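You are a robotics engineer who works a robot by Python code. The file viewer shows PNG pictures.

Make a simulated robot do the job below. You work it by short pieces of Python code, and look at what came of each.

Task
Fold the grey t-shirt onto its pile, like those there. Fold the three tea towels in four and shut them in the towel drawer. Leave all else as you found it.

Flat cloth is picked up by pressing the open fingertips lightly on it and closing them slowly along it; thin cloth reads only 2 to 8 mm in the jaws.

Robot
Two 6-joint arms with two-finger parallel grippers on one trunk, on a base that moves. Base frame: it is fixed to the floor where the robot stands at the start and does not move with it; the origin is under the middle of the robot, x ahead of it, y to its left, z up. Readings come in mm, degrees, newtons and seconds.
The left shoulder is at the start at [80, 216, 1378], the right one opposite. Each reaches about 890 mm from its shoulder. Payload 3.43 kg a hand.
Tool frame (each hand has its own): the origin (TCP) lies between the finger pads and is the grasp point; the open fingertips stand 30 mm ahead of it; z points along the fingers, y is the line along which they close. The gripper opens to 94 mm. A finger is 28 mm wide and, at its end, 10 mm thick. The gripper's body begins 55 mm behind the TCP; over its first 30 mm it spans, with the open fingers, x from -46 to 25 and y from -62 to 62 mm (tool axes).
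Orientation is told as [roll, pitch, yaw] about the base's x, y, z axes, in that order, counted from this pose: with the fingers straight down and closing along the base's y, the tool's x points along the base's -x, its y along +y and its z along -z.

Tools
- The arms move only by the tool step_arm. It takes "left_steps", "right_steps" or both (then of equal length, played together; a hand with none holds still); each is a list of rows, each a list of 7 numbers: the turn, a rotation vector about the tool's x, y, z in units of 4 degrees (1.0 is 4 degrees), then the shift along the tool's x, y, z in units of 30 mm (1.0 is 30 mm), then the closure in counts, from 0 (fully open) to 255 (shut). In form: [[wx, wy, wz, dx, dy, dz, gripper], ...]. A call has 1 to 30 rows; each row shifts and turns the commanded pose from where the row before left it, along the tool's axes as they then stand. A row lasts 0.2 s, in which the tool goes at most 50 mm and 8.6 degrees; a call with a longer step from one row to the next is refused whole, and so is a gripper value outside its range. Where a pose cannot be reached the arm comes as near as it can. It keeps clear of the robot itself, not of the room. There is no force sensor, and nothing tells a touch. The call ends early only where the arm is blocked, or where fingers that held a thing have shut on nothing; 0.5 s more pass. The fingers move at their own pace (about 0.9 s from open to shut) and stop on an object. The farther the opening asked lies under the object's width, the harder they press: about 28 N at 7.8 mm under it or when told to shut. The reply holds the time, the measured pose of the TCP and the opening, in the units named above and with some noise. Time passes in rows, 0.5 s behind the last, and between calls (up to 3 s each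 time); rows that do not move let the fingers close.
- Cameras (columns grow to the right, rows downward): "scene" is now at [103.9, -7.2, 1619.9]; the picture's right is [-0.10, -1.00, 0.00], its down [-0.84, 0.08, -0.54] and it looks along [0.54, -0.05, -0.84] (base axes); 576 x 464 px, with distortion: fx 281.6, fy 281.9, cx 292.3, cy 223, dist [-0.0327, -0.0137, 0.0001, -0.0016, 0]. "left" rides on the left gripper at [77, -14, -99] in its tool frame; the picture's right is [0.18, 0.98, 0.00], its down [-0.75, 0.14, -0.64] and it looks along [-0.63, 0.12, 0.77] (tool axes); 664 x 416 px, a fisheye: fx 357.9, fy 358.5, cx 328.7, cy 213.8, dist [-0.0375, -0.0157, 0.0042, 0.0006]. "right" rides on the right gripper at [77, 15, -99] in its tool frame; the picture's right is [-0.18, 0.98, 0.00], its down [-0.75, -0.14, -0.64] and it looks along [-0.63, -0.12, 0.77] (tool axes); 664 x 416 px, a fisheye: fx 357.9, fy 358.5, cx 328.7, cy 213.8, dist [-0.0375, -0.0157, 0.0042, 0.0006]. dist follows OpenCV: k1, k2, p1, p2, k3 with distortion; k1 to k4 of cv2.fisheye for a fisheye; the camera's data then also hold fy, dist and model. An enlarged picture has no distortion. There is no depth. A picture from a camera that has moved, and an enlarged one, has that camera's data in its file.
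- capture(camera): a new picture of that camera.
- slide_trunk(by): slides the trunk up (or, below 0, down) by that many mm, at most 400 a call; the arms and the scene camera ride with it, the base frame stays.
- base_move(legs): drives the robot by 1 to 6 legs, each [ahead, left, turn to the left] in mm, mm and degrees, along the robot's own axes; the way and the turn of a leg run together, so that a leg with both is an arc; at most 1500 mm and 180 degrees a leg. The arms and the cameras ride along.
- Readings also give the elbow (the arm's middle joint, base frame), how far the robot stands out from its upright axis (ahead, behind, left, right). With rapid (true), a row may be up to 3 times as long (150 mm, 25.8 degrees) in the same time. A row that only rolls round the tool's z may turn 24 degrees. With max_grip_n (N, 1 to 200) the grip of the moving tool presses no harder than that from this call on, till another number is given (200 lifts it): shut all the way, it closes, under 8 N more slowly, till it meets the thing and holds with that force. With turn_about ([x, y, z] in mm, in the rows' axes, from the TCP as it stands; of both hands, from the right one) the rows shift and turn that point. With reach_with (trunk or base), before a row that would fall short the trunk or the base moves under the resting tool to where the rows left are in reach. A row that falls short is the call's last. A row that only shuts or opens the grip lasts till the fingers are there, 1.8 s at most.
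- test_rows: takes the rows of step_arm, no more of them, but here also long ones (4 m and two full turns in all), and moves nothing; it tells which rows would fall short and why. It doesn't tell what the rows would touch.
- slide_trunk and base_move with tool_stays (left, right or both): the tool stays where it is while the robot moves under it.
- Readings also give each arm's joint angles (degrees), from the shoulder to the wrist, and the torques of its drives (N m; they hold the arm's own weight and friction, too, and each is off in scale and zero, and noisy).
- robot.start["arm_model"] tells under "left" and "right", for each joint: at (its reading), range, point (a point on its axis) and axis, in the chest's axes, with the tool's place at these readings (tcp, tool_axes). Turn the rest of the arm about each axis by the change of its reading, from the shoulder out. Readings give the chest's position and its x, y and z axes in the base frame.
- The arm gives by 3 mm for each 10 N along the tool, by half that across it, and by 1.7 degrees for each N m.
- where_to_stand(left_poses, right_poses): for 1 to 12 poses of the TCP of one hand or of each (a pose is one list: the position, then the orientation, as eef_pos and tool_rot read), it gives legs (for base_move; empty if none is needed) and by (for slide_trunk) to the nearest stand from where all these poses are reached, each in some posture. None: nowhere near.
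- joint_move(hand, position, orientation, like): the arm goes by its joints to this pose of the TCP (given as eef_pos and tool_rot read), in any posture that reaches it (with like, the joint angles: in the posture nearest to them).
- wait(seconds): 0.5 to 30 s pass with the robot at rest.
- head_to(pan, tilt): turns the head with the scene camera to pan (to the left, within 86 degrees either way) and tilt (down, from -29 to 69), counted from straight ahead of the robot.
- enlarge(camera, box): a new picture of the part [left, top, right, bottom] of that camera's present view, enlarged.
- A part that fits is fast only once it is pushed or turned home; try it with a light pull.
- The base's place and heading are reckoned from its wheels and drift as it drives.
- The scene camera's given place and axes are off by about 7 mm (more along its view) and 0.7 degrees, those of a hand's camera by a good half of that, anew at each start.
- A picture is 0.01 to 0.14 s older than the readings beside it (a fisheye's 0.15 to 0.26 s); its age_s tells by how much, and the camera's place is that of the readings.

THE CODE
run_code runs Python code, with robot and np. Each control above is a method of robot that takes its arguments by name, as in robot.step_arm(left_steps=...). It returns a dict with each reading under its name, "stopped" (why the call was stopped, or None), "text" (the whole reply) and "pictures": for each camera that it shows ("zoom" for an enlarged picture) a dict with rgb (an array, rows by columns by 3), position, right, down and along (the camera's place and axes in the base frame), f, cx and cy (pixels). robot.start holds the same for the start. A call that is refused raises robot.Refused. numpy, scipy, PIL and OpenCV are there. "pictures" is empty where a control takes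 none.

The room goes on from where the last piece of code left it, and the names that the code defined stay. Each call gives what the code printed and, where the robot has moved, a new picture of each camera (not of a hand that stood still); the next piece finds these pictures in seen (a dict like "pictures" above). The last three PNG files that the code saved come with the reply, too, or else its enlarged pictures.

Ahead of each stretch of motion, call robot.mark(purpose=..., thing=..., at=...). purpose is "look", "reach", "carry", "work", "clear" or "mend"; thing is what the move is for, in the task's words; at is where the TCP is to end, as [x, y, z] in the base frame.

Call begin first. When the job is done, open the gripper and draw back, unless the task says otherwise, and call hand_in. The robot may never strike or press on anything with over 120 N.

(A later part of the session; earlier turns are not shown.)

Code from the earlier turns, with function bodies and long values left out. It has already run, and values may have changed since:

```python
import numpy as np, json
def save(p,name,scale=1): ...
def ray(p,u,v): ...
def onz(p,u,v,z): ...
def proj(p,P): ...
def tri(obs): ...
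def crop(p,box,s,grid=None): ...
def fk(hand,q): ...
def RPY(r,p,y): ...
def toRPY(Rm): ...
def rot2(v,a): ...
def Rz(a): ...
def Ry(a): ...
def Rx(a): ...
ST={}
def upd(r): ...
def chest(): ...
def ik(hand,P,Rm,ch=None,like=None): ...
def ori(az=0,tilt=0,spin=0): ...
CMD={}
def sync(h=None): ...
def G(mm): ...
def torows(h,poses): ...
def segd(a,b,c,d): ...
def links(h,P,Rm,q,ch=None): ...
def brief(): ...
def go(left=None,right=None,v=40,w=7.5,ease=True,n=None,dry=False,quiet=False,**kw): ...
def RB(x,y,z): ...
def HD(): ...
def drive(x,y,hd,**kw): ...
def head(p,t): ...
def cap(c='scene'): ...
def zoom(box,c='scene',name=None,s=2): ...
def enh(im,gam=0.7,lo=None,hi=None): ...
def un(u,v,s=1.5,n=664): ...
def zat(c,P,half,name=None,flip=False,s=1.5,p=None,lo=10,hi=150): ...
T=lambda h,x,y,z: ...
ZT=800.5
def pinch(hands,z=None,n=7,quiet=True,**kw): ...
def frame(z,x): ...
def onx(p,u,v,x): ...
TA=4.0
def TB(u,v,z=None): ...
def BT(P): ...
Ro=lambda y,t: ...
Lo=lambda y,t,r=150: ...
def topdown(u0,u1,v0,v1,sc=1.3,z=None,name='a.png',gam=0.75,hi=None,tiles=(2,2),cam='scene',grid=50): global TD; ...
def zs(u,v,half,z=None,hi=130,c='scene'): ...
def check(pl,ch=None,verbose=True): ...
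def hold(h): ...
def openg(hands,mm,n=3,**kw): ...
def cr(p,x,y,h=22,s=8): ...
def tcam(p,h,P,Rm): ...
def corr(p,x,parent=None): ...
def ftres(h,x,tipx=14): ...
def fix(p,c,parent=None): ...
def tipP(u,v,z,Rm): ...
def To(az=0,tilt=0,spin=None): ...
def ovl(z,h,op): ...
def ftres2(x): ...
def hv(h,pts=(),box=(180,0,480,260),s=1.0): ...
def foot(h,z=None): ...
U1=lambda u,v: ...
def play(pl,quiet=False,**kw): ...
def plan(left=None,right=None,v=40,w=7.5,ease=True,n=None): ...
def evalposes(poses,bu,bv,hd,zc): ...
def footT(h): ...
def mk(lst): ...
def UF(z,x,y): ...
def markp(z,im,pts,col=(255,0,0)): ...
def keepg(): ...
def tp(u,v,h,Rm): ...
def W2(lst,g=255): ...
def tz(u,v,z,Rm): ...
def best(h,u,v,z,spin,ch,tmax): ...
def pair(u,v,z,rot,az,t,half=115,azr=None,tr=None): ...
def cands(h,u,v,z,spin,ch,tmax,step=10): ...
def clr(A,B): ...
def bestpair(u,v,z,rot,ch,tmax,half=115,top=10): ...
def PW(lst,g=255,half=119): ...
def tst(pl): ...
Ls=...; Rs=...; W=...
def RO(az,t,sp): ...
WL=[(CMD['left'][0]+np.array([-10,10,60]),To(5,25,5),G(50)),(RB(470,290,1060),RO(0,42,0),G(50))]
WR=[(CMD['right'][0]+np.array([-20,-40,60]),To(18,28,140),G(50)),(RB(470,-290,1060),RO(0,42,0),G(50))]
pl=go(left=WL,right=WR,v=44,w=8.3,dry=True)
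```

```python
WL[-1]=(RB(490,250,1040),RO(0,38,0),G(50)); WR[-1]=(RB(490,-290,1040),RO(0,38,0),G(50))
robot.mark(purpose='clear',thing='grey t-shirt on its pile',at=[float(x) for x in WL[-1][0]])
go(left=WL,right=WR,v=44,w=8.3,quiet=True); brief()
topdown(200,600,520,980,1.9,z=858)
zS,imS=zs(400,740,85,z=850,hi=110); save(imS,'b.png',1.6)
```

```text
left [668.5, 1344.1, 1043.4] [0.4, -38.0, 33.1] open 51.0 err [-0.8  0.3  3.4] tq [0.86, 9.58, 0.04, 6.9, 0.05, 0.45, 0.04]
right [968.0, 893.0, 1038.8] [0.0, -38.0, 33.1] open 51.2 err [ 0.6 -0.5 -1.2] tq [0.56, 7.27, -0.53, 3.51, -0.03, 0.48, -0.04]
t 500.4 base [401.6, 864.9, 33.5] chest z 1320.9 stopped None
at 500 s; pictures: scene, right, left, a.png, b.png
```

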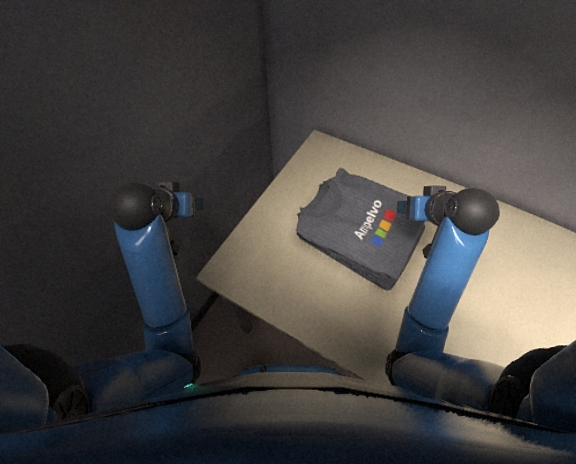

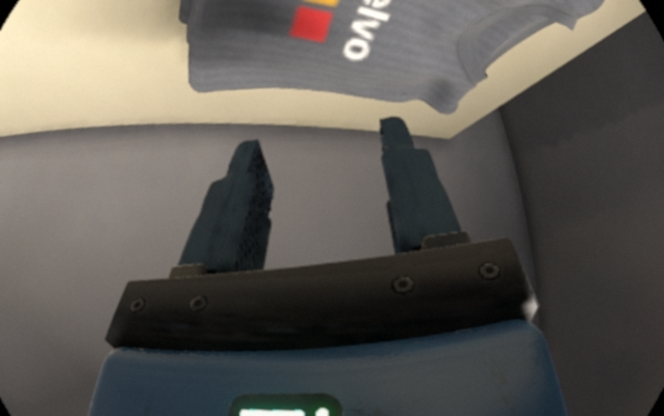

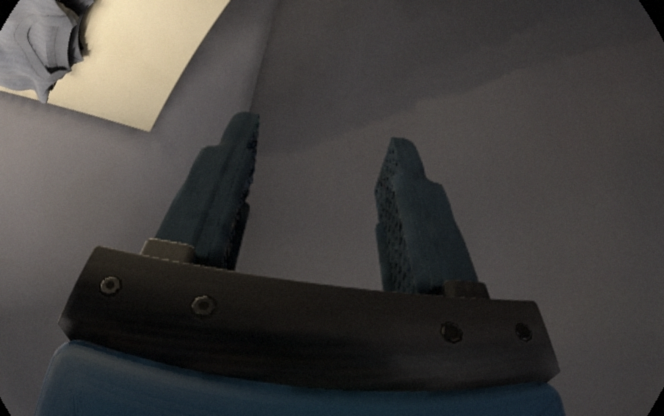

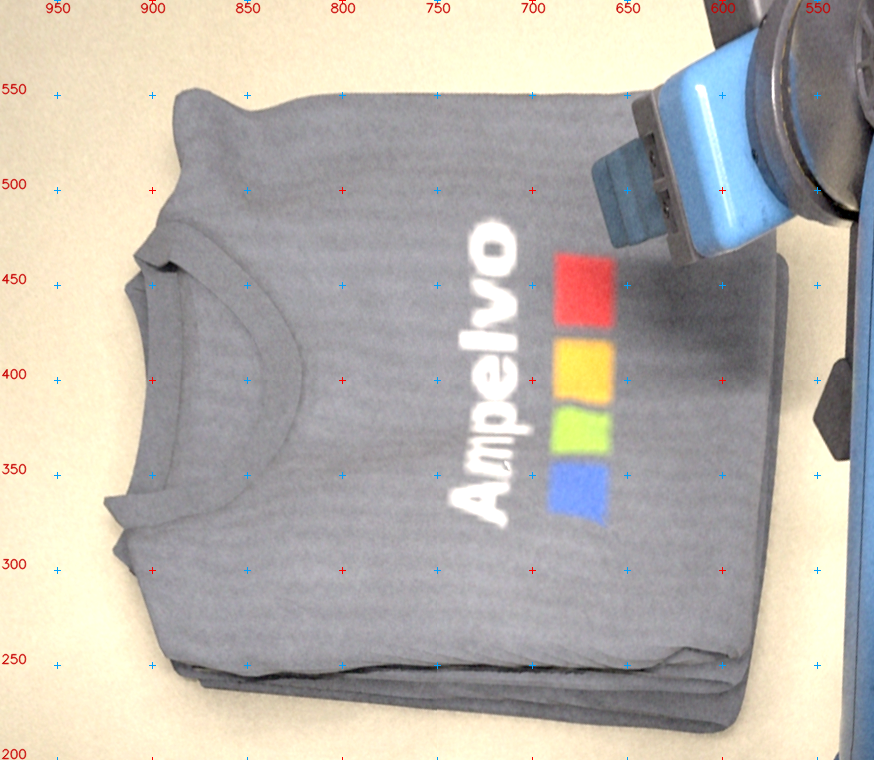

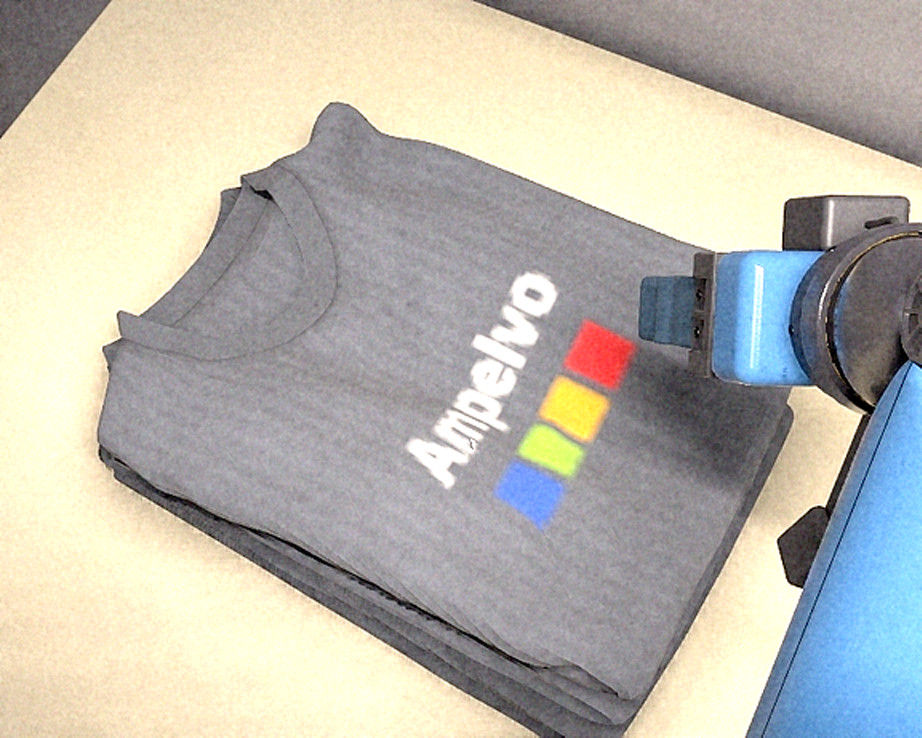

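```python
zl,il=hv('left',box=(0,0,150,130)); zr,ir=hv('right',box=(380,0,540,140))
print(il.shape,ir.shape)
save(np.hstack([il,ir]),'b.png',1)
```

```text
(664, 664, 3) (664, 664, 3)
at 500 s; pictures: b.png
```

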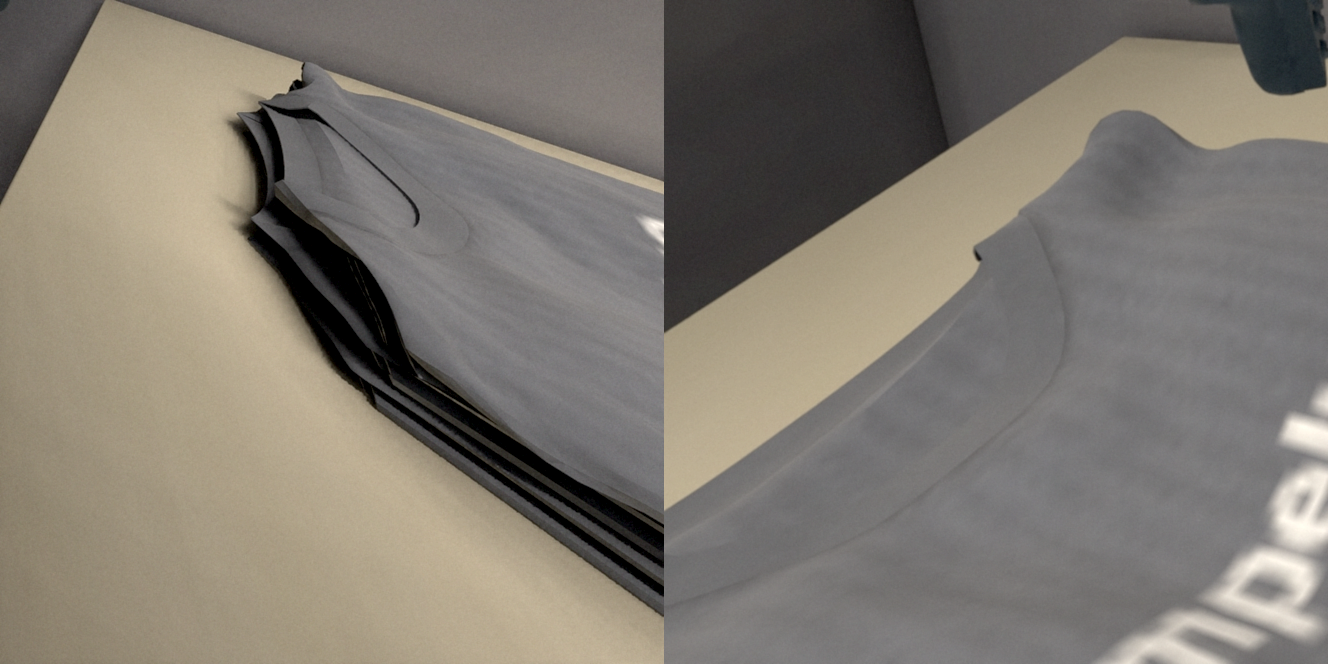

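```python
print(BT(tri((zl,*UF(zl,311,63)),(zr,*UF(zr,469,110)),(zS,335/1.6,101/1.6))[0]) if False else '')
def tri2(obs):
    A=np.zeros((3,3));b=np.zeros(3);RS=[]
    for p,x,y in obs:
        o=np.array(p['position'],float); d=onz(p,x,y,o[2]-100)-o
        try:
            rr=ray(p,x,y); d=rr[1] if isinstance(rr,tuple) else rr
        except Exception: pass
        d=d/np.linalg.norm(d); M=np.eye(3)-np.outer(d,d); A+=M;b+=M@o;RS.append((o,M))
    X=np.linalg.solve(A,b); return X,[round(float(np.linalg.norm(M@(X-o))),1) for o,M in RS]
for o in [[(zl,*UF(zl,311,63)),(zr,*UF(zr,469,110)),(zS,335/1.6,101/1.6)],[(zl,*UF(zl,260,102)),(zr,*UF(zr,310,248)),(zS,242/1.6,177/1.6)],[(zl,*UF(zl,275,181)),(zS,118/1.6,311/1.6)],[(zl,*UF(zl,251,219)),(zS,103/1.6,348/1.6)]]:
    X,e=tri2(o); print(BT(X).round(),e)
```

```text
[538. 877. 875.] [2.0, 2.8, 3.9]
[480. 914. 840.] [2.5, 3.2, 0.7]
[341. 927. 851.] [0.6, 0.6]
[335. 933. 817.] [0.6, 0.6]
at 500 s; pictures: none, as the robot has not moved
```

```python
Rs_=To(35,22,5)
W=[(tz(490,800,915,Rs_),Rs_,G(6)),(tz(527,852,858,Rs_),Rs_,G(4))]
robot.mark(purpose='reach',thing='grey t-shirt: raised corner',at=[float(x) for x in W[-1][0]])
sync()
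go(right=W,v=40)
robot.mark(purpose='work',thing='grey t-shirt: smooth the corner',at=[float(x) for x in tz(533,895,847,Rs_)])
go(right=[(tz(530,868,849,Rs_),Rs_,None),(tz(533,893,845,Rs_),Rs_,None),(tz(530,903,875,Rs_),Rs_,None)],v=12,quiet=True)
robot.mark(purpose='clear',thing='grey t-shirt on its pile',at=[float(x) for x in RB(490,-290,1040)])
go(right=[(tz(490,860,940,Rs_),Rs_,G(25)),(RB(490,-290,1040),RO(0,38,0),G(50))],v=44,quiet=True); brief()
zl,il=hv('left',box=(0,0,150,130)); zS,imS=zs(400,740,85,z=850,hi=110)
save(il,'b.png',1); save(imS,'a.png',1.5)
```

```text
right rows 14 margin 8.4 at 0 [  14    8    0  136    8 -107   -7] jump 8
arm-arm clearance 324 at 13
right arm-table 111 at 0 hand body-table 117 at 13
left [668.5, 1344.0, 1043.6] [0.4, -38.0, 33.1] open 51.0 err [ 0.  -0.1  0.2] tq [0.8, 9.31, 0.14, 6.61, 0.13, 0.56, 0.08]
right [1112.5, 1123.3, 886.7] [11.1, -19.3, 7.3] open 4.5 err [-0.1  0.7  0.9] tq [0.75, 15.48, -0.41, 5.24, -0.03, 0.32, -0.04]
t 503.6 base [401.6, 864.9, 33.5] chest z 1320.9 stopped None
left [668.6, 1344.2, 1043.4] [0.4, -37.9, 33.1] open 51.0 err [0.1 0.1 0. ] tq [0.72, 8.92, 0.02, 6.83, 0.08, 0.56, 0.07]
right [967.5, 894.2, 1039.8] [-0.1, -38.1, 33.6] open 49.8 err [ 0.4  0.7 -0.2] tq [1.2, 6.92, -0.54, 3.9, -0.02, 0.46, 0.0]
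t 509.6 base [401.6, 864.9, 33.5] chest z 1320.9 stopped None
at 510 s; pictures: scene, b.png, a.png
```

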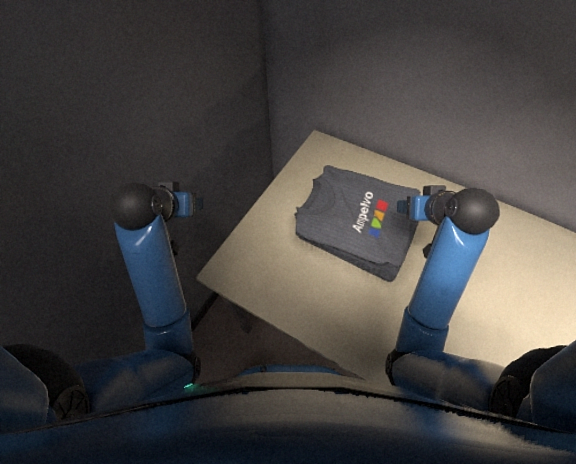

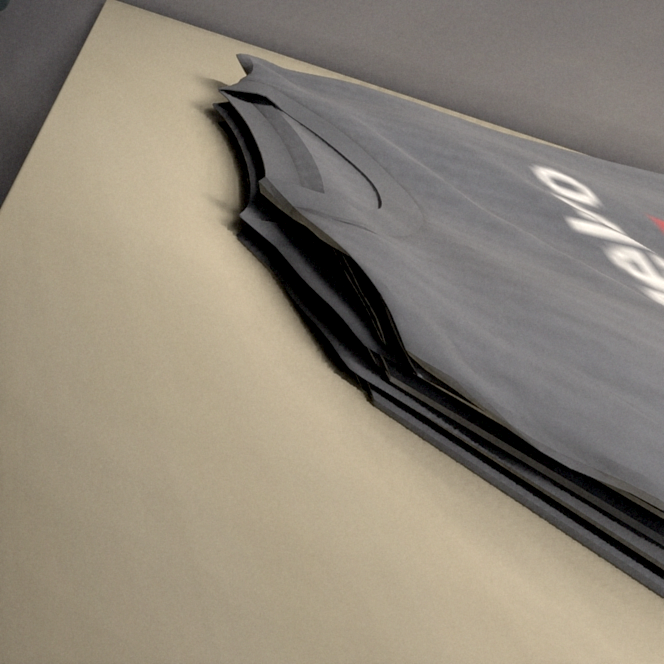

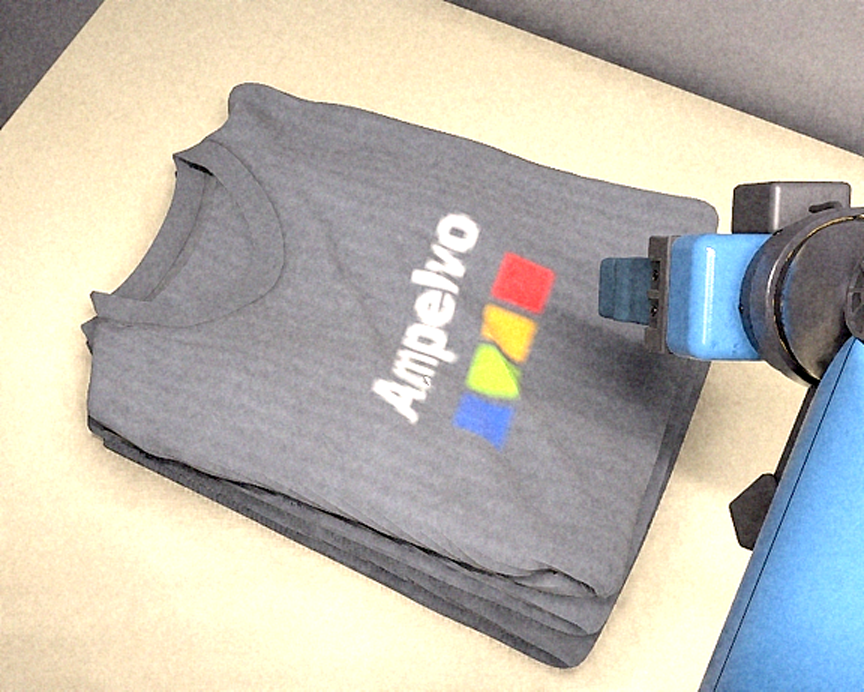

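```python
topdown(200,640,520,980,1.9,z=835,name='b.png')
topdown(200,640,520,980,1.9,z=858)
```

```text
at 510 s; pictures: b.png, a.png
```

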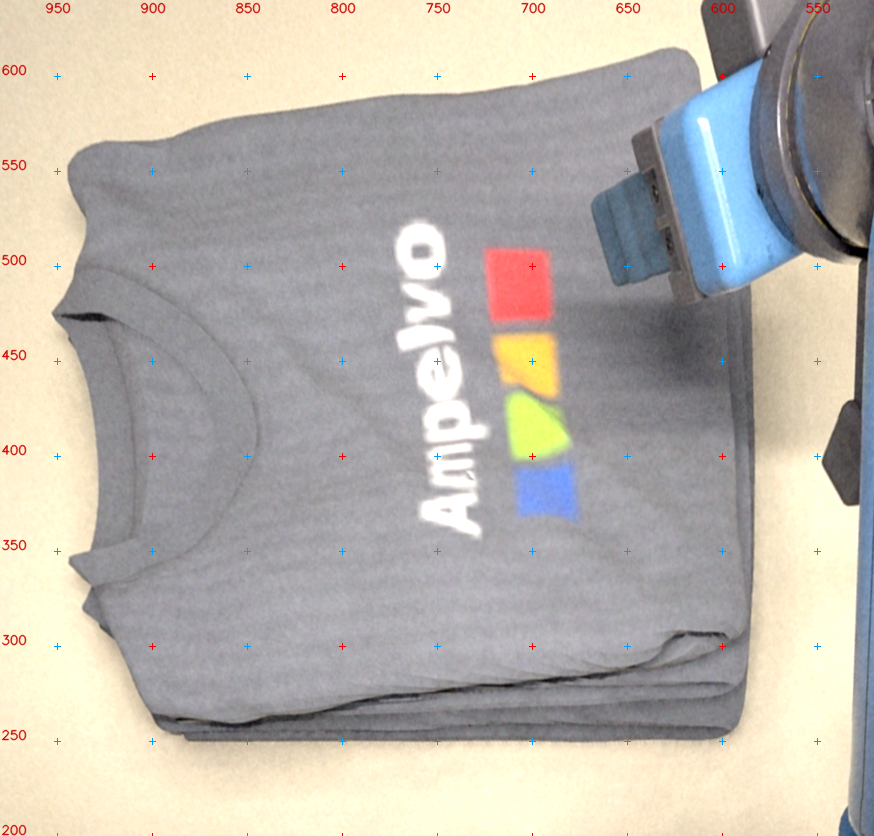

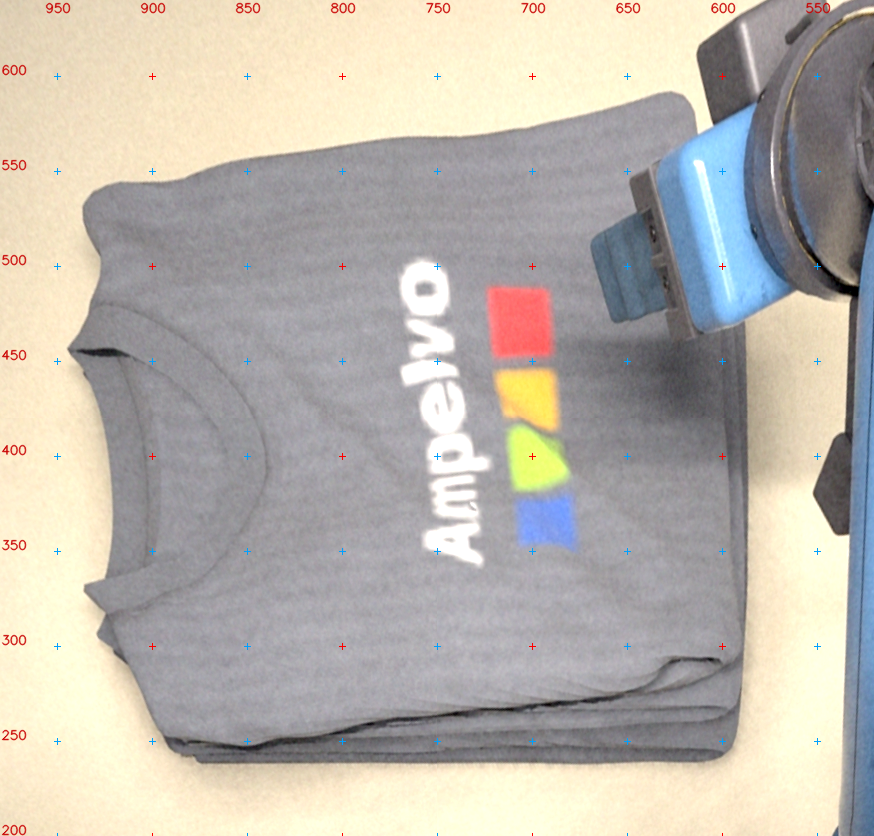

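```python
B=TB(-240,30,0)
robot.mark(purpose='reach',thing='red tea towel',at=[float(x) for x in TB(200,-100,1040)])
drive(B[0],B[1],TA)
print(BT(ST['chest position']))
topdown(-80,780,-620,300,1.1,z=ZT+8,tiles=(3,3),gam=0.9)
```

```text
left [884.6, 525.9, 1043.0] [0.4, -37.9, 2.9] open 51.0 err [0. 0. 0.] tq [1.18, 9.2, 0.06, 6.52, 0.21, 0.58, 0.08]
right [915.8, -13.5, 1040.3] [-0.2, -38.0, 3.3] open 49.8 err [0. 0. 0.] tq [0.75, 7.29, -0.47, 3.69, -0.05, 0.49, 0.02]
t 514.0 base [410.7, 246.3, 3.7] chest z 1320.9 stopped None
[-243.9337266    22.37044989 1320.9       ]
at 514 s; pictures: scene, right, left, a.png
```

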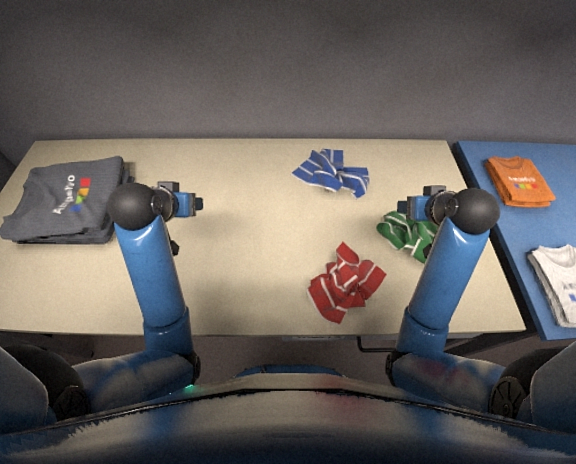

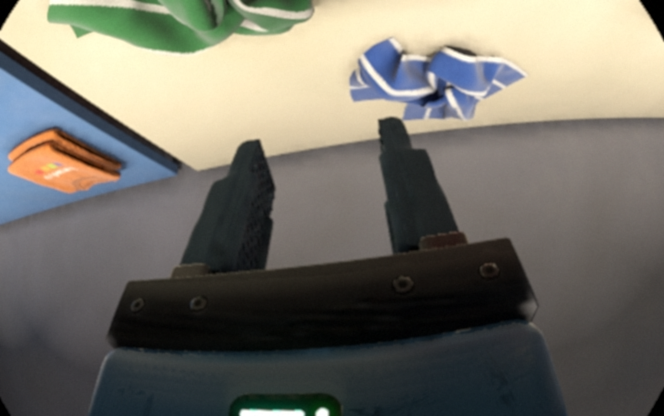

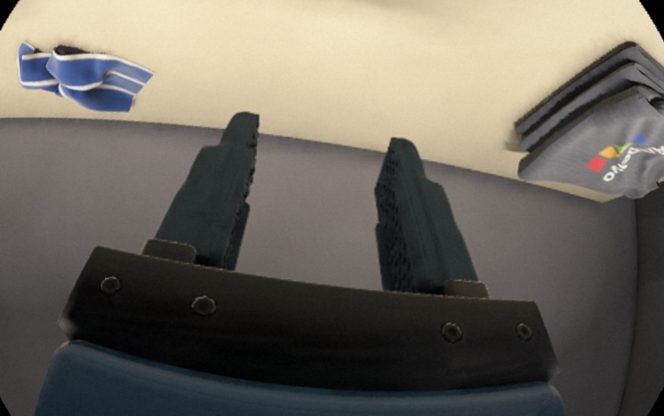

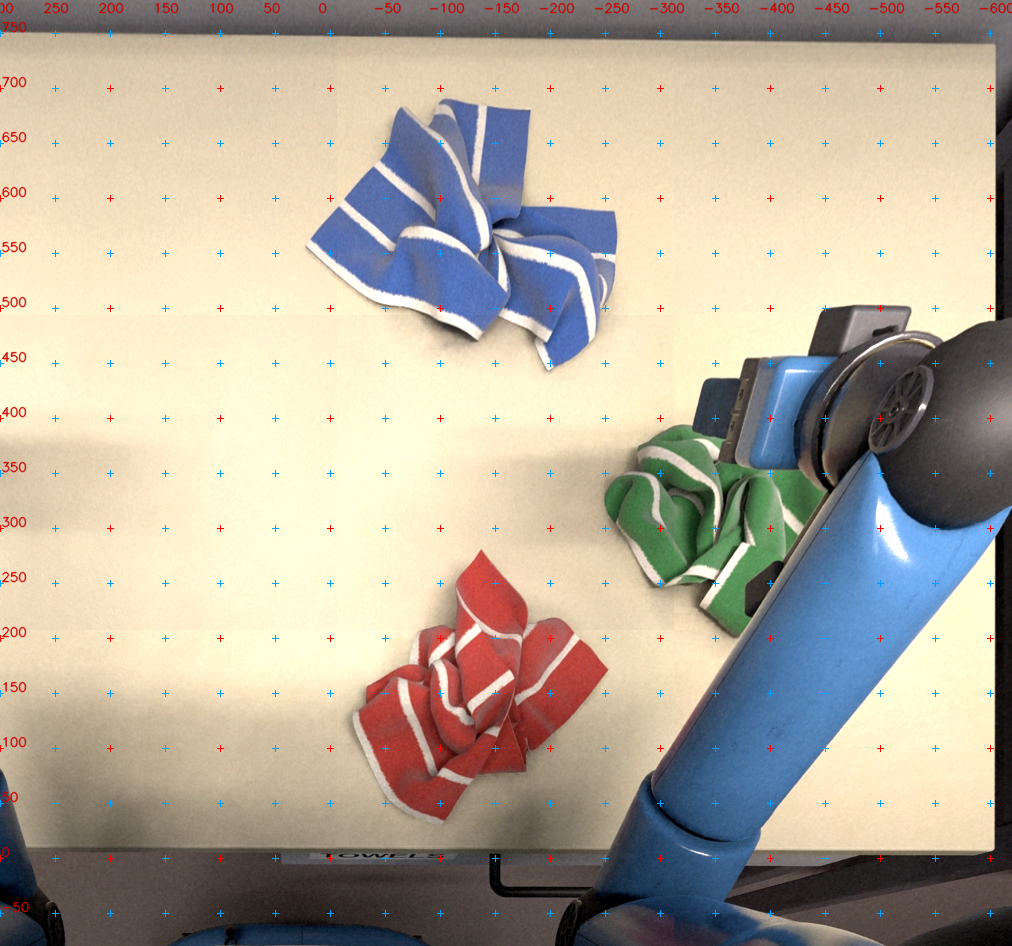

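```python
zR,iR=zs(150,-135,50,z=815,hi=230); save(iR,'a.png',1.8)
zB,iB=zs(565,-120,46,z=815,hi=230); save(iB,'b.png',1.8)
```

```text
at 514 s; pictures: a.png, b.png
```

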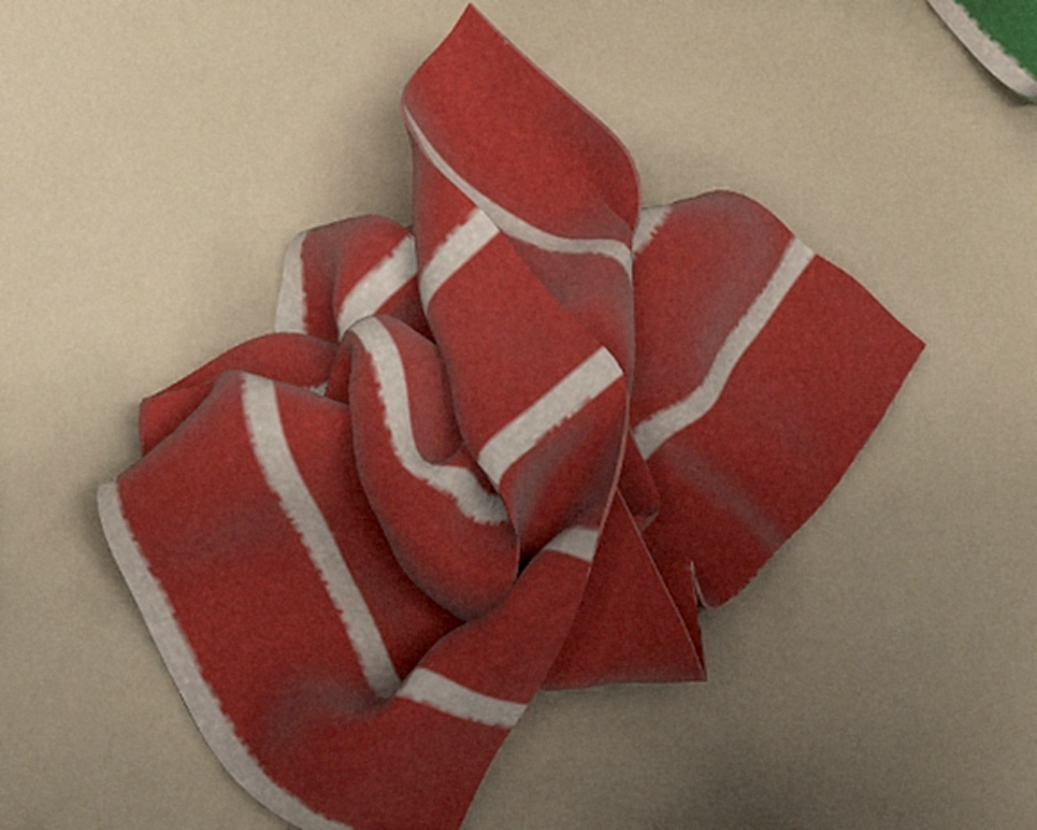

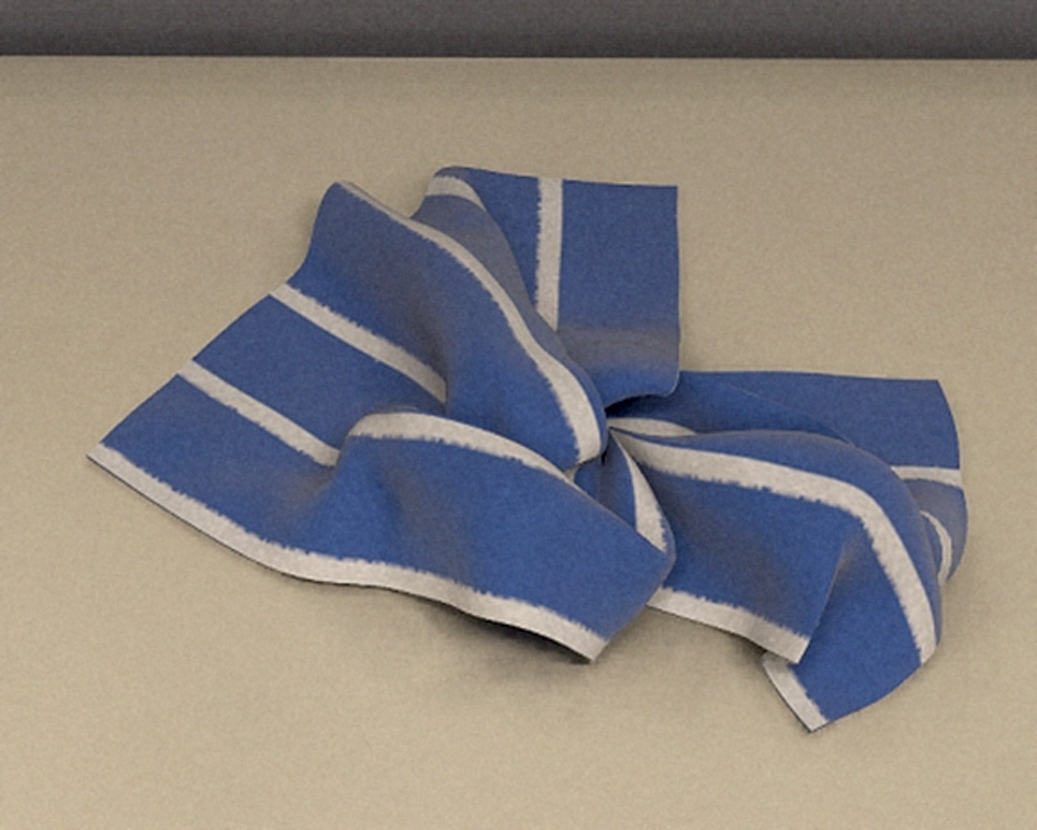

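```python
S0=cap('scene'); zR0=zR; zB0=zB
zG0,iG0=zs(320,-380,55,z=815,hi=230)
zR1,iR1=zs(130,-135,58,z=815,hi=230); save(iR1,'c.png',1.5)
robot.mark(purpose='reach',thing='red tea towel: two neighbouring corners',at=[float(x) for x in TB(50,-95,831)])
upd(robot.slide_trunk(by=100)); sync()
WL=[(TB(150,130,990),To(0,18,-35),G(44)),(TB(60,-30,905),To(-90,8,-80),G(44))]
WR=[(TB(220,-250,1030),To(0,18,30),G(40)),(TB(185,-215,945),To(90,12,60),G(36))]
pl=go(left=WL,right=WR,v=44,w=8,dry=True); tst(pl)
```

```text
left rows 13 margin 7.9 at 0 [   5    4    0  139    3 -107   -6] jump 6
right rows 13 margin 1.3 at 12 [  10    2    0  110   13 -114  -65] jump 5
arm-arm clearance 115 at 12
left arm-table 226 at 0 hand body-table 154 at 12
right arm-table 226 at 0 hand body-table 187 at 12
every row is in reach
at 516 s; pictures: scene, right, left, c.png
```

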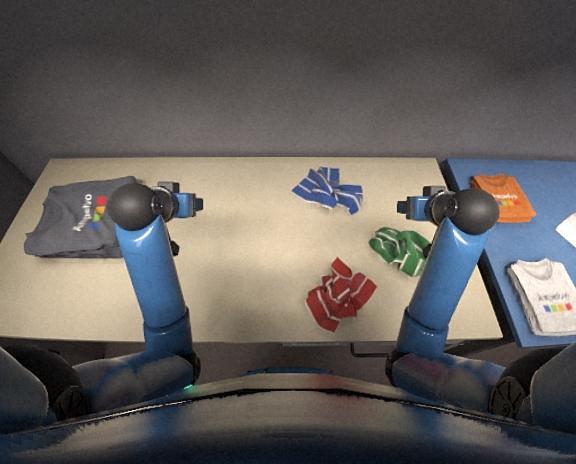

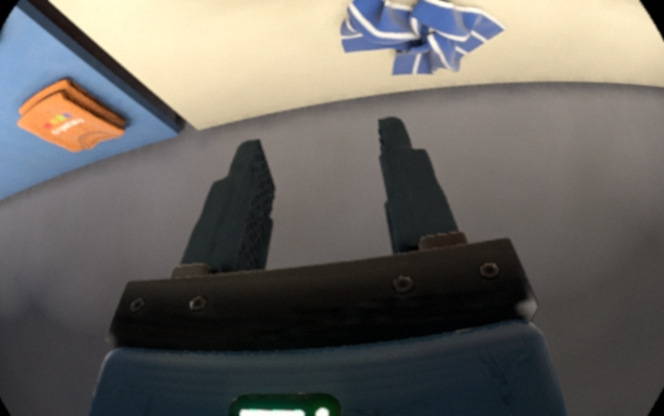

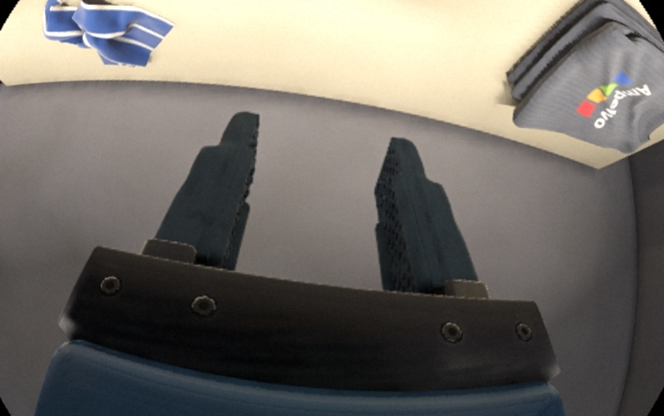

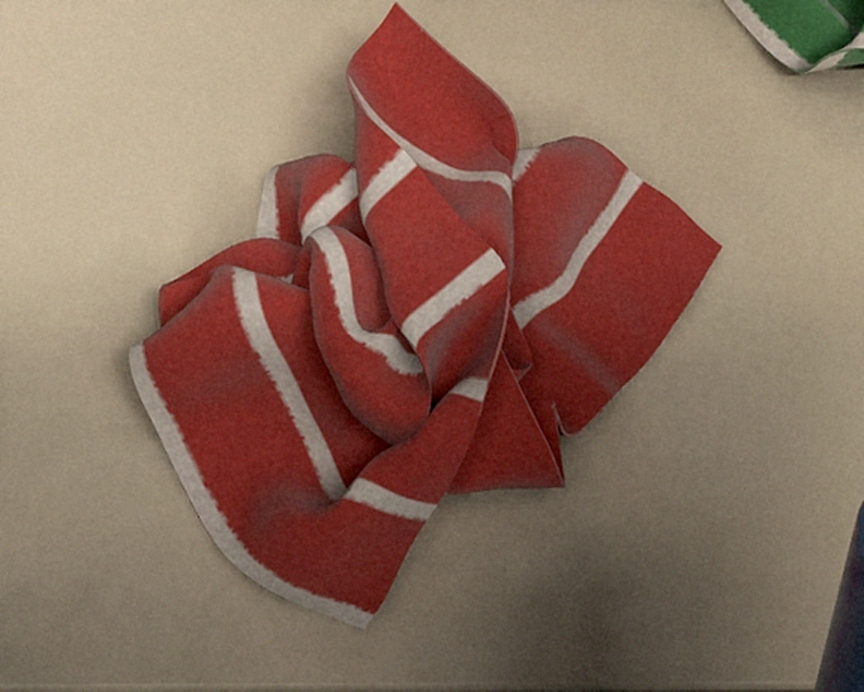

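```python
S1=cap('scene'); zR2,iR2=zs(130,-135,52,z=815,hi=230); save(iR2,'c.png',1.5)
print('D',BT(onz(zR1,367/1.5,628/1.5,ZT+3)).round(),'A',[BT(onz(zR1,397/1.5,3/1.5,z)).round() for z in (805,830,860)])
WL=[(TB(140,110,990),To(0,18,-15),G(44)),(TB(52,-95,880),To(-60,5,-30),G(44))]
WR=[(TB(250,-240,1030),To(0,20,70),G(40)),(TB(262,-140,935),To(30,8,150),G(36))]
pl=go(left=WL,right=WR,v=44,w=8.3,dry=True); tst(pl)
```

```text
D [  31. -102.  804.] A [array([ 283., -139.,  805.]), array([ 269., -133.,  830.]), array([ 252., -127.,  860.])]
left rows 20 margin 7.6 at 1 [   2    1    0  139    2 -106   -4] jump 4
right rows 20 margin 8.3 at 6 [  11    5    0  126    7 -107  -59] jump 8
arm-arm clearance -0 at 19
left arm-table 221 at 19 hand body-table 130 at 19
right arm-table 224 at 18 hand body-table 178 at 19
every row is in reach
at 516 s; pictures: scene, c.png
```

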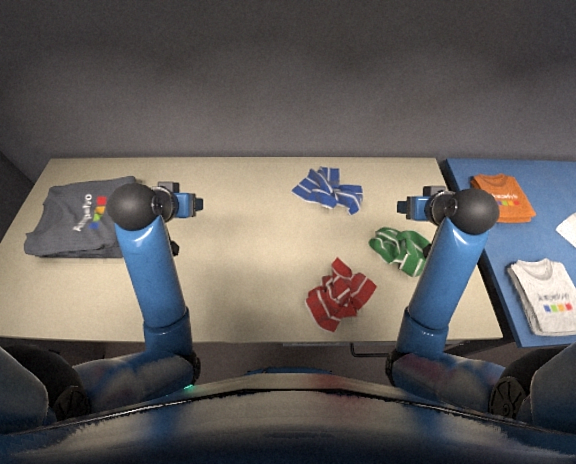

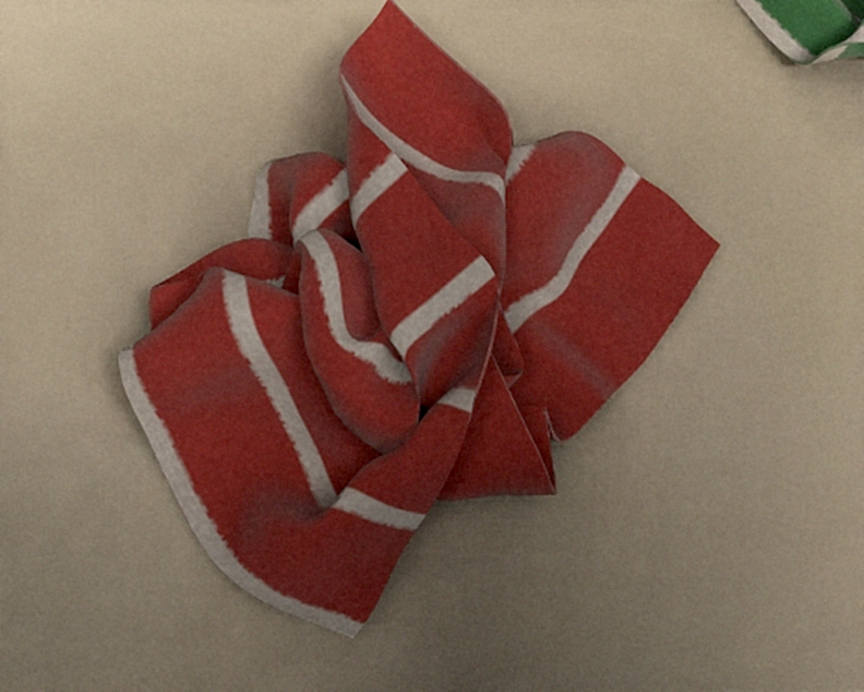

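```python
X,e=tri([(zR1,397/1.5,3/1.5),(zR2,390/1.5,1/1.5)]); print('A',BT(X).round(),e)
X,e=tri([(zR1,367/1.5,628/1.5),(zR2,353/1.5,638/1.5)]); print('D',BT(X).round(),e)
X,e=tri([(zR1,721/1.5,247/1.5),(zR2,720/1.5,245/1.5)]); print('B',BT(X).round(),e)
for (al,tl,ar,tr) in [(-30,15,90,10),(-50,15,120,12),(-30,20,150,10),(-60,15,100,15)]:
    a=To(al,tl,-30); b=To(ar,tr,150)
    print(al,tl,ar,tr,[evalposes([(tz(48,-100,801,a),a,tz(262,-135,zz,b),b)],-244,22,0,1421) for zz in (815,850,890)])
```

```text
A [ 243. -123.  876.] [0.42977364148217295, 0.42977364148223124]
D [ 19. -93. 856.] [0.7456803212070927, 0.745680321207052]
B [ 171. -253.  808.] [0.27443467277282624, 0.2744346727728619]
-30 15 90 10 [(np.float64(23.6), 28), (np.float64(17.4), 30), (np.float64(10.5), 33)]
-50 15 120 12 [(np.float64(19.5), 47), (np.float64(13.2), 48), (np.float64(6.3), 51)]
-30 20 150 10 [(np.float64(17.5), 42), (np.float64(11.1), 42), (np.float64(4.1), 42)]
-60 15 100 15 [(np.float64(22.0), 57), (np.float64(15.8), 59), (np.float64(9.1), 61)]
at 516 s; pictures: none, as the robot has not moved
```

```python
a=To(-50,15,-30); b=To(90,16,150)
WL=[(TB(130,110,1010),To(-10,22,-15),G(44)),(tz(40,-75,915,a),a,G(44))]
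WR=[(TB(250,-250,1040),To(20,22,70),G(40)),(tz(262,-150,930,b),b,G(40))]
go(left=WL,right=WR,v=44,w=8.3)
zl,il=hv('left',box=(130,0,530,280)); zr,ir=hv('right',box=(130,0,530,280))
save(np.hstack([il,ir]),'b.png',1)
```

```text
left rows 20 margin 6.7 at 2 [  -1   -2    0  140    1 -104   -3] jump 4
right rows 20 margin 4.2 at 19 [   2   13    0   98   17 -111 -146] jump 8
arm-arm clearance 47 at 19
left arm-table 225 at 0 hand body-table 185 at 19
right arm-table 224 at 15 hand body-table 193 at 19
left [695.1, 176.1, 944.8] [-4.9, -14.1, -25.1] open 45.1 err [ 0.4 -0.5  0.8] tq [1.2, 6.46, 0.11, 8.66, 0.12, 0.18, 0.02]
right [927.1, 103.2, 959.4] [-14.1, -8.1, 154.9] open 40.6 err [-0.3 -0.2  0.6] tq [0.68, 9.93, -0.6, 4.09, 0.24, 0.11, 0.11]
t 520.3 base [410.7, 246.1, 3.7] chest z 1421.1 stopped None
at 520 s; pictures: scene, right, left, b.png
```

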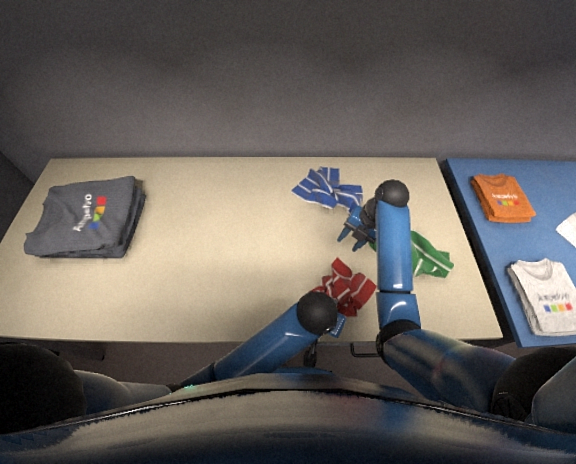

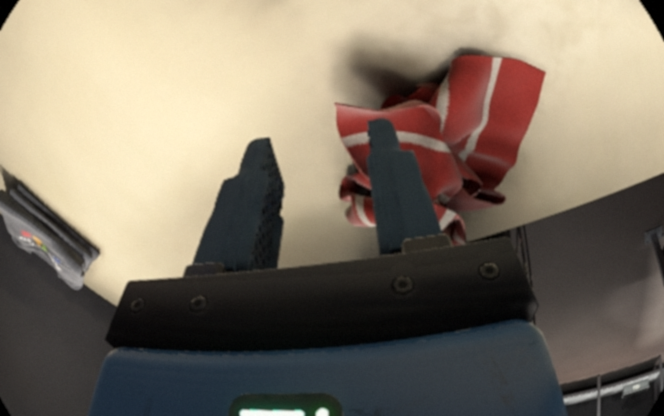

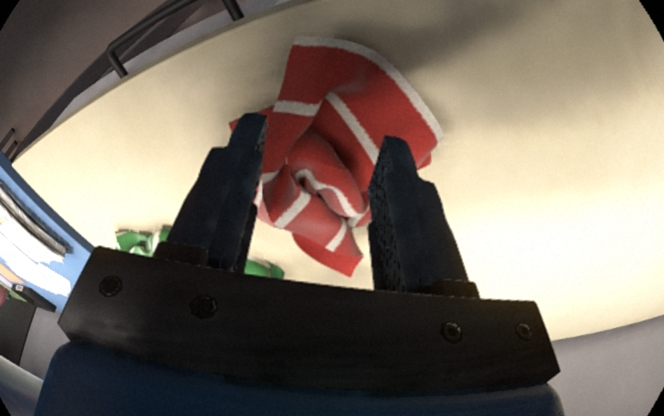

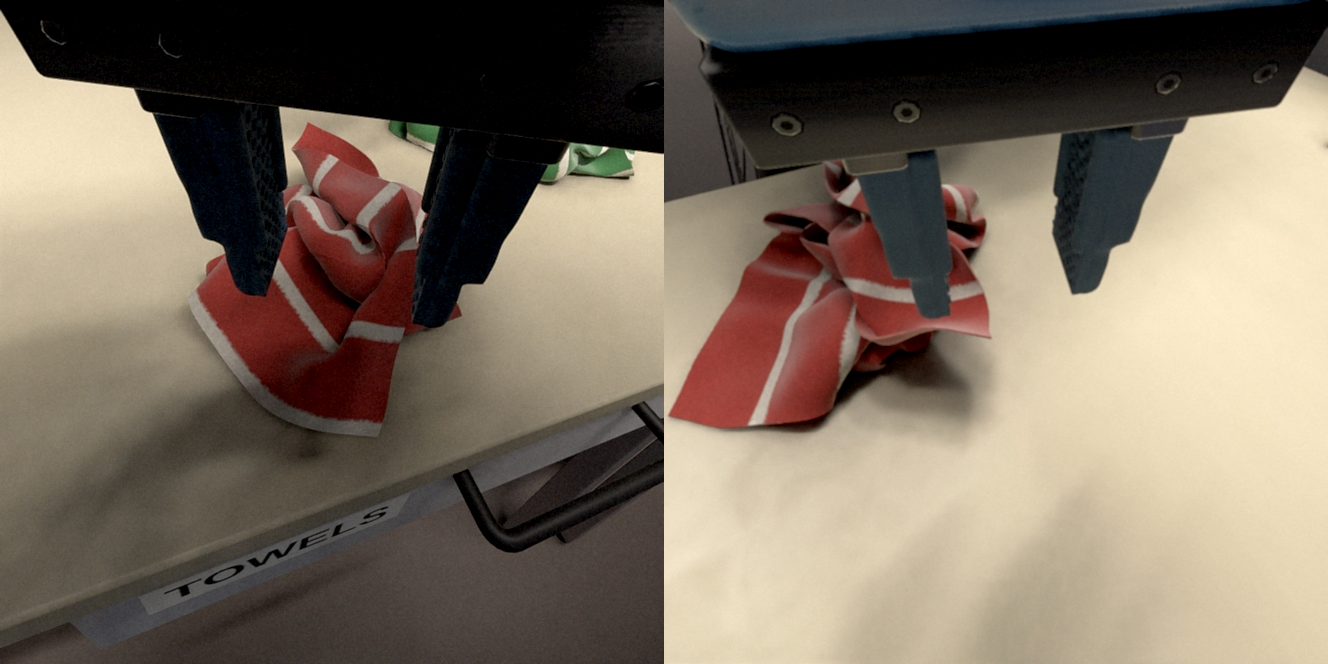

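```python
def TR(name,*obs):
    X,e=tri(list(obs)); print(name,BT(X).round(),np.round(e,1)); return X
Lp=lambda x,y:(zl,*UF(zl,x,y)); Rp=lambda x,y:(zr,*UF(zr,x-664,y))
s1=lambda x,y:(zR1,x/1.5,y/1.5); s2=lambda x,y:(zR2,x/1.5,y/1.5)
D=TR('D',Lp(379,437),s1(367,628),s2(353,638))
D1=TR('D short #1',Lp(403,334),s1(435,511),s2(422,522))
D2=TR('D long bend',Lp(188,302),s1(130,352),s2(119,353))
D3=TR('#1 valley',Lp(340,346),s1(343,495),s2(333,504))
A=TR('A',Lp(308,123),Rp(991,337),s1(397,3),s2(390,1))
A1=TR('A short #5',Rp(982,287),s1(349,78),s2(341,75))
A2=TR('A long',Rp(872,338),s1(515,140),s2(510,140))
B_=TR('B',Rp(670,416),s1(721,247),s2(720,245))
A3=TR('#5 at long side',Rp(848,283),s1(510,182),s2(503,186))
```

```text
D [ 25. -98. 822.] [3.  1.2 2.2]
D short #1 [  59. -123.  842.] [3.  1.3 2. ]
D long bend [132. -22. 805.] [4.2 1.5 2.8]
#1 valley [ 70. -95. 827.] [3.2 1.3 2. ]
A [ 252. -129.  857.] [4.6 0.5 1.7 2.6]
A short #5 [ 224. -107.  851.] [1.5 0.3 1.4]
A long [ 206. -171.  833.] [2.8 1.7 1.3]
B [ 175. -256.  799.] [1.  0.1 0.9]
#5 at long side [ 181. -165.  847.] [2.8 1.2 1.8]
at 520 s; pictures: none, as the robot has not moved
```

```python
a=To(-25,12,-30); b=To(118,45,28)
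gD=np.array([42.,-101.]); gA=np.array([228.,-128.,846.])
PA=tz(*gA,b); PD=tipP(gD[0],gD[1],ZT+0.5,a)
print(ik('right',PA,b),ik('left',PD,a),evalposes([(PD,a,PA,b)],-244,22,0,1421))
WL=[(PD+np.array([0,0,75]),a,G(46)),(PD+np.array([0,0,48]),a,G(46))]
WR=[(tz(262,-175,915,To(105,30,85)),To(105,30,85),G(48)),(PA-b[:,2]*42,b,G(52))]
pl=go(left=WL,right=WR,v=40,w=8.3,dry=True); tst(pl)
```

```text
(array([   9.03955488,   22.31251017,    0.        ,   58.36882768,
         36.15310558, -108.07809474,  -34.57521195]), np.float64(6.921905256845648)) (array([-61.39020496,   1.66116628,   0.        ,  90.24682437,
        -7.23279463, -82.30991177,  32.23115275]), np.float64(32.69008822791001)) (np.float64(6.6), 54)
left rows 17 margin 17.9 at 0 [-58  -5   0 117  -2 -97  28] jump 2
right rows 17 margin -0.1 at 11 [  11   22    0   74   31 -115  -65] jump 7
arm-arm clearance 44 at 8
left arm-table 222 at 16 hand body-table 130 at 16
right arm-table 186 at 16 hand body-table 91 at 16
left hand would fall short: row 6, 7, 8, 9, 10, 11, 12, 13, 14, 15, 16 (row 6: the arm would meet the robot's body; short by 6.0 mm and 1.0 degrees; no clear posture reaches the last pose from here; it does with the base -100.0 mm ahead and 0.0 to the left; it does with the tool turned by [-13.0, 6.0, -3.0] degrees about the base axes; with reach_with the robot looks for a place from which the rows are in reach)
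at 520 s; pictures: scene
```

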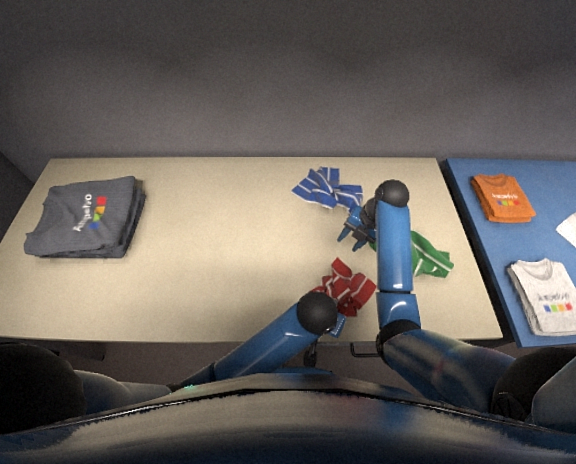

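```python
for bu,bv in((-290,10),(-300,0),(-300,-20)):
    ch=(TB(bu,bv,1421),Rz(TA)); print(bu,bv,ik('left',PD,a,ch)[0].round(),ik('right',PA,b,ch)[0].round(),ik('right',PA-b[:,2]*42,b,ch)[0].round(),evalposes([(PD,a,PA,b)],bu,bv,0,1421))
B=TB(-295,5,0); drive(B[0],B[1],TA,tool_stays='both')
WR=[(tz(262,-175,912,To(100,32,85)),To(100,32,85),G(48)),(PA-b[:,2]*42,b,G(52))]
pl=go(left=WL,right=WR,v=40,w=8.3,dry=True); tst(pl)
```

```text
-290 10 [-55.   4.   0.  87.  -6. -81.  25.] [   8.   32.    0.   41.   36. -102.  -37.] [  10.   34.    0.   44.   35. -106.  -37.] (np.float64(10.8), 83)
-300 0 [-53.   4.   0.  88.  -6. -81.  23.] [  6.  35.   0.  36.  36. -99. -38.] [   9.   37.    0.   39.   36. -104.  -37.] (np.float64(7.4), 95)
-300 -20 [-51.   1.   0.  91.  -5. -81.  21.] [  4.  35.   0.  38.  37. -98. -36.] [   7.   36.    0.   41.   37. -103.  -35.] (np.float64(8.1), 101)
left [695.4, 177.7, 944.5] [-5.0, -14.1, -25.2] open 45.1 err [0. 0. 0.] tq [0.76, 7.69, 0.24, 8.2, 0.04, 0.16, 0.11]
right [927.3, 104.6, 959.8] [-14.1, -8.0, 155.2] open 40.6 err [0. 0. 0.] tq [1.17, 11.33, -0.67, 4.5, 0.23, 0.1, 0.05]
t 522.5 base [362.4, 229.8, 3.9] chest z 1421.1 stopped None
left rows 17 margin 18.1 at 0 [-49  -2   0 113   0 -97  20] jump 2
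right rows 17 margin 6.3 at 3 [   5   24    0   79   22 -109 -122] jump 7
arm-arm clearance 63 at 7
left arm-table 224 at 16 hand body-table 130 at 16
right arm-table 186 at 16 hand body-table 91 at 16
every row is in reach
at 522 s; pictures: scene
```

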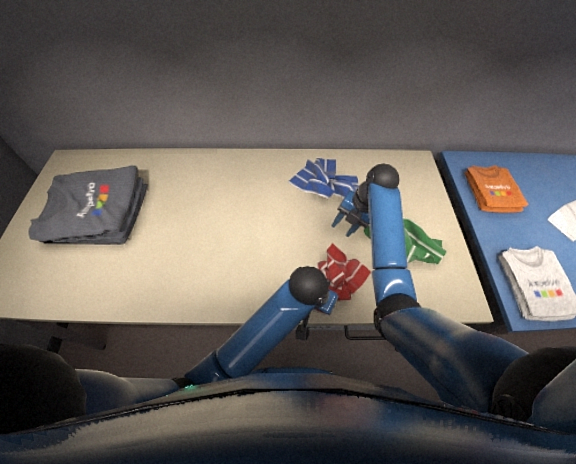

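```python
play(pl)
def tips(P,Rm,op): return [P+Rm@np.array([x,sg*op/2,30]) for sg in(1,-1) for x in(14,-14)]
zl,il=hv('left',tips(PD,a,46)+[D],box=(150,0,510,280)); zr,ir=hv('right',tips(PA,b,52)+[A],box=(150,0,510,280))
save(np.hstack([il,ir]),'b.png',1)
```

```text
left [711.3, 141.1, 881.3] [1.1, -11.6, -26.1] open 45.1 err [ 0.9 -0.3  0.1] tq [0.63, 10.45, 0.07, 8.79, -0.07, 0.02, 0.06]
right [919.0, 88.8, 897.0] [45.1, 0.4, 31.8] open 50.7 err [0.6 0.8 0.1] tq [1.58, 14.58, -0.41, 3.7, 0.45, -0.3, 0.04]
t 526.3 base [362.4, 229.8, 3.9] chest z 1421.1 stopped None
at 526 s; pictures: scene, right, left, b.png
```

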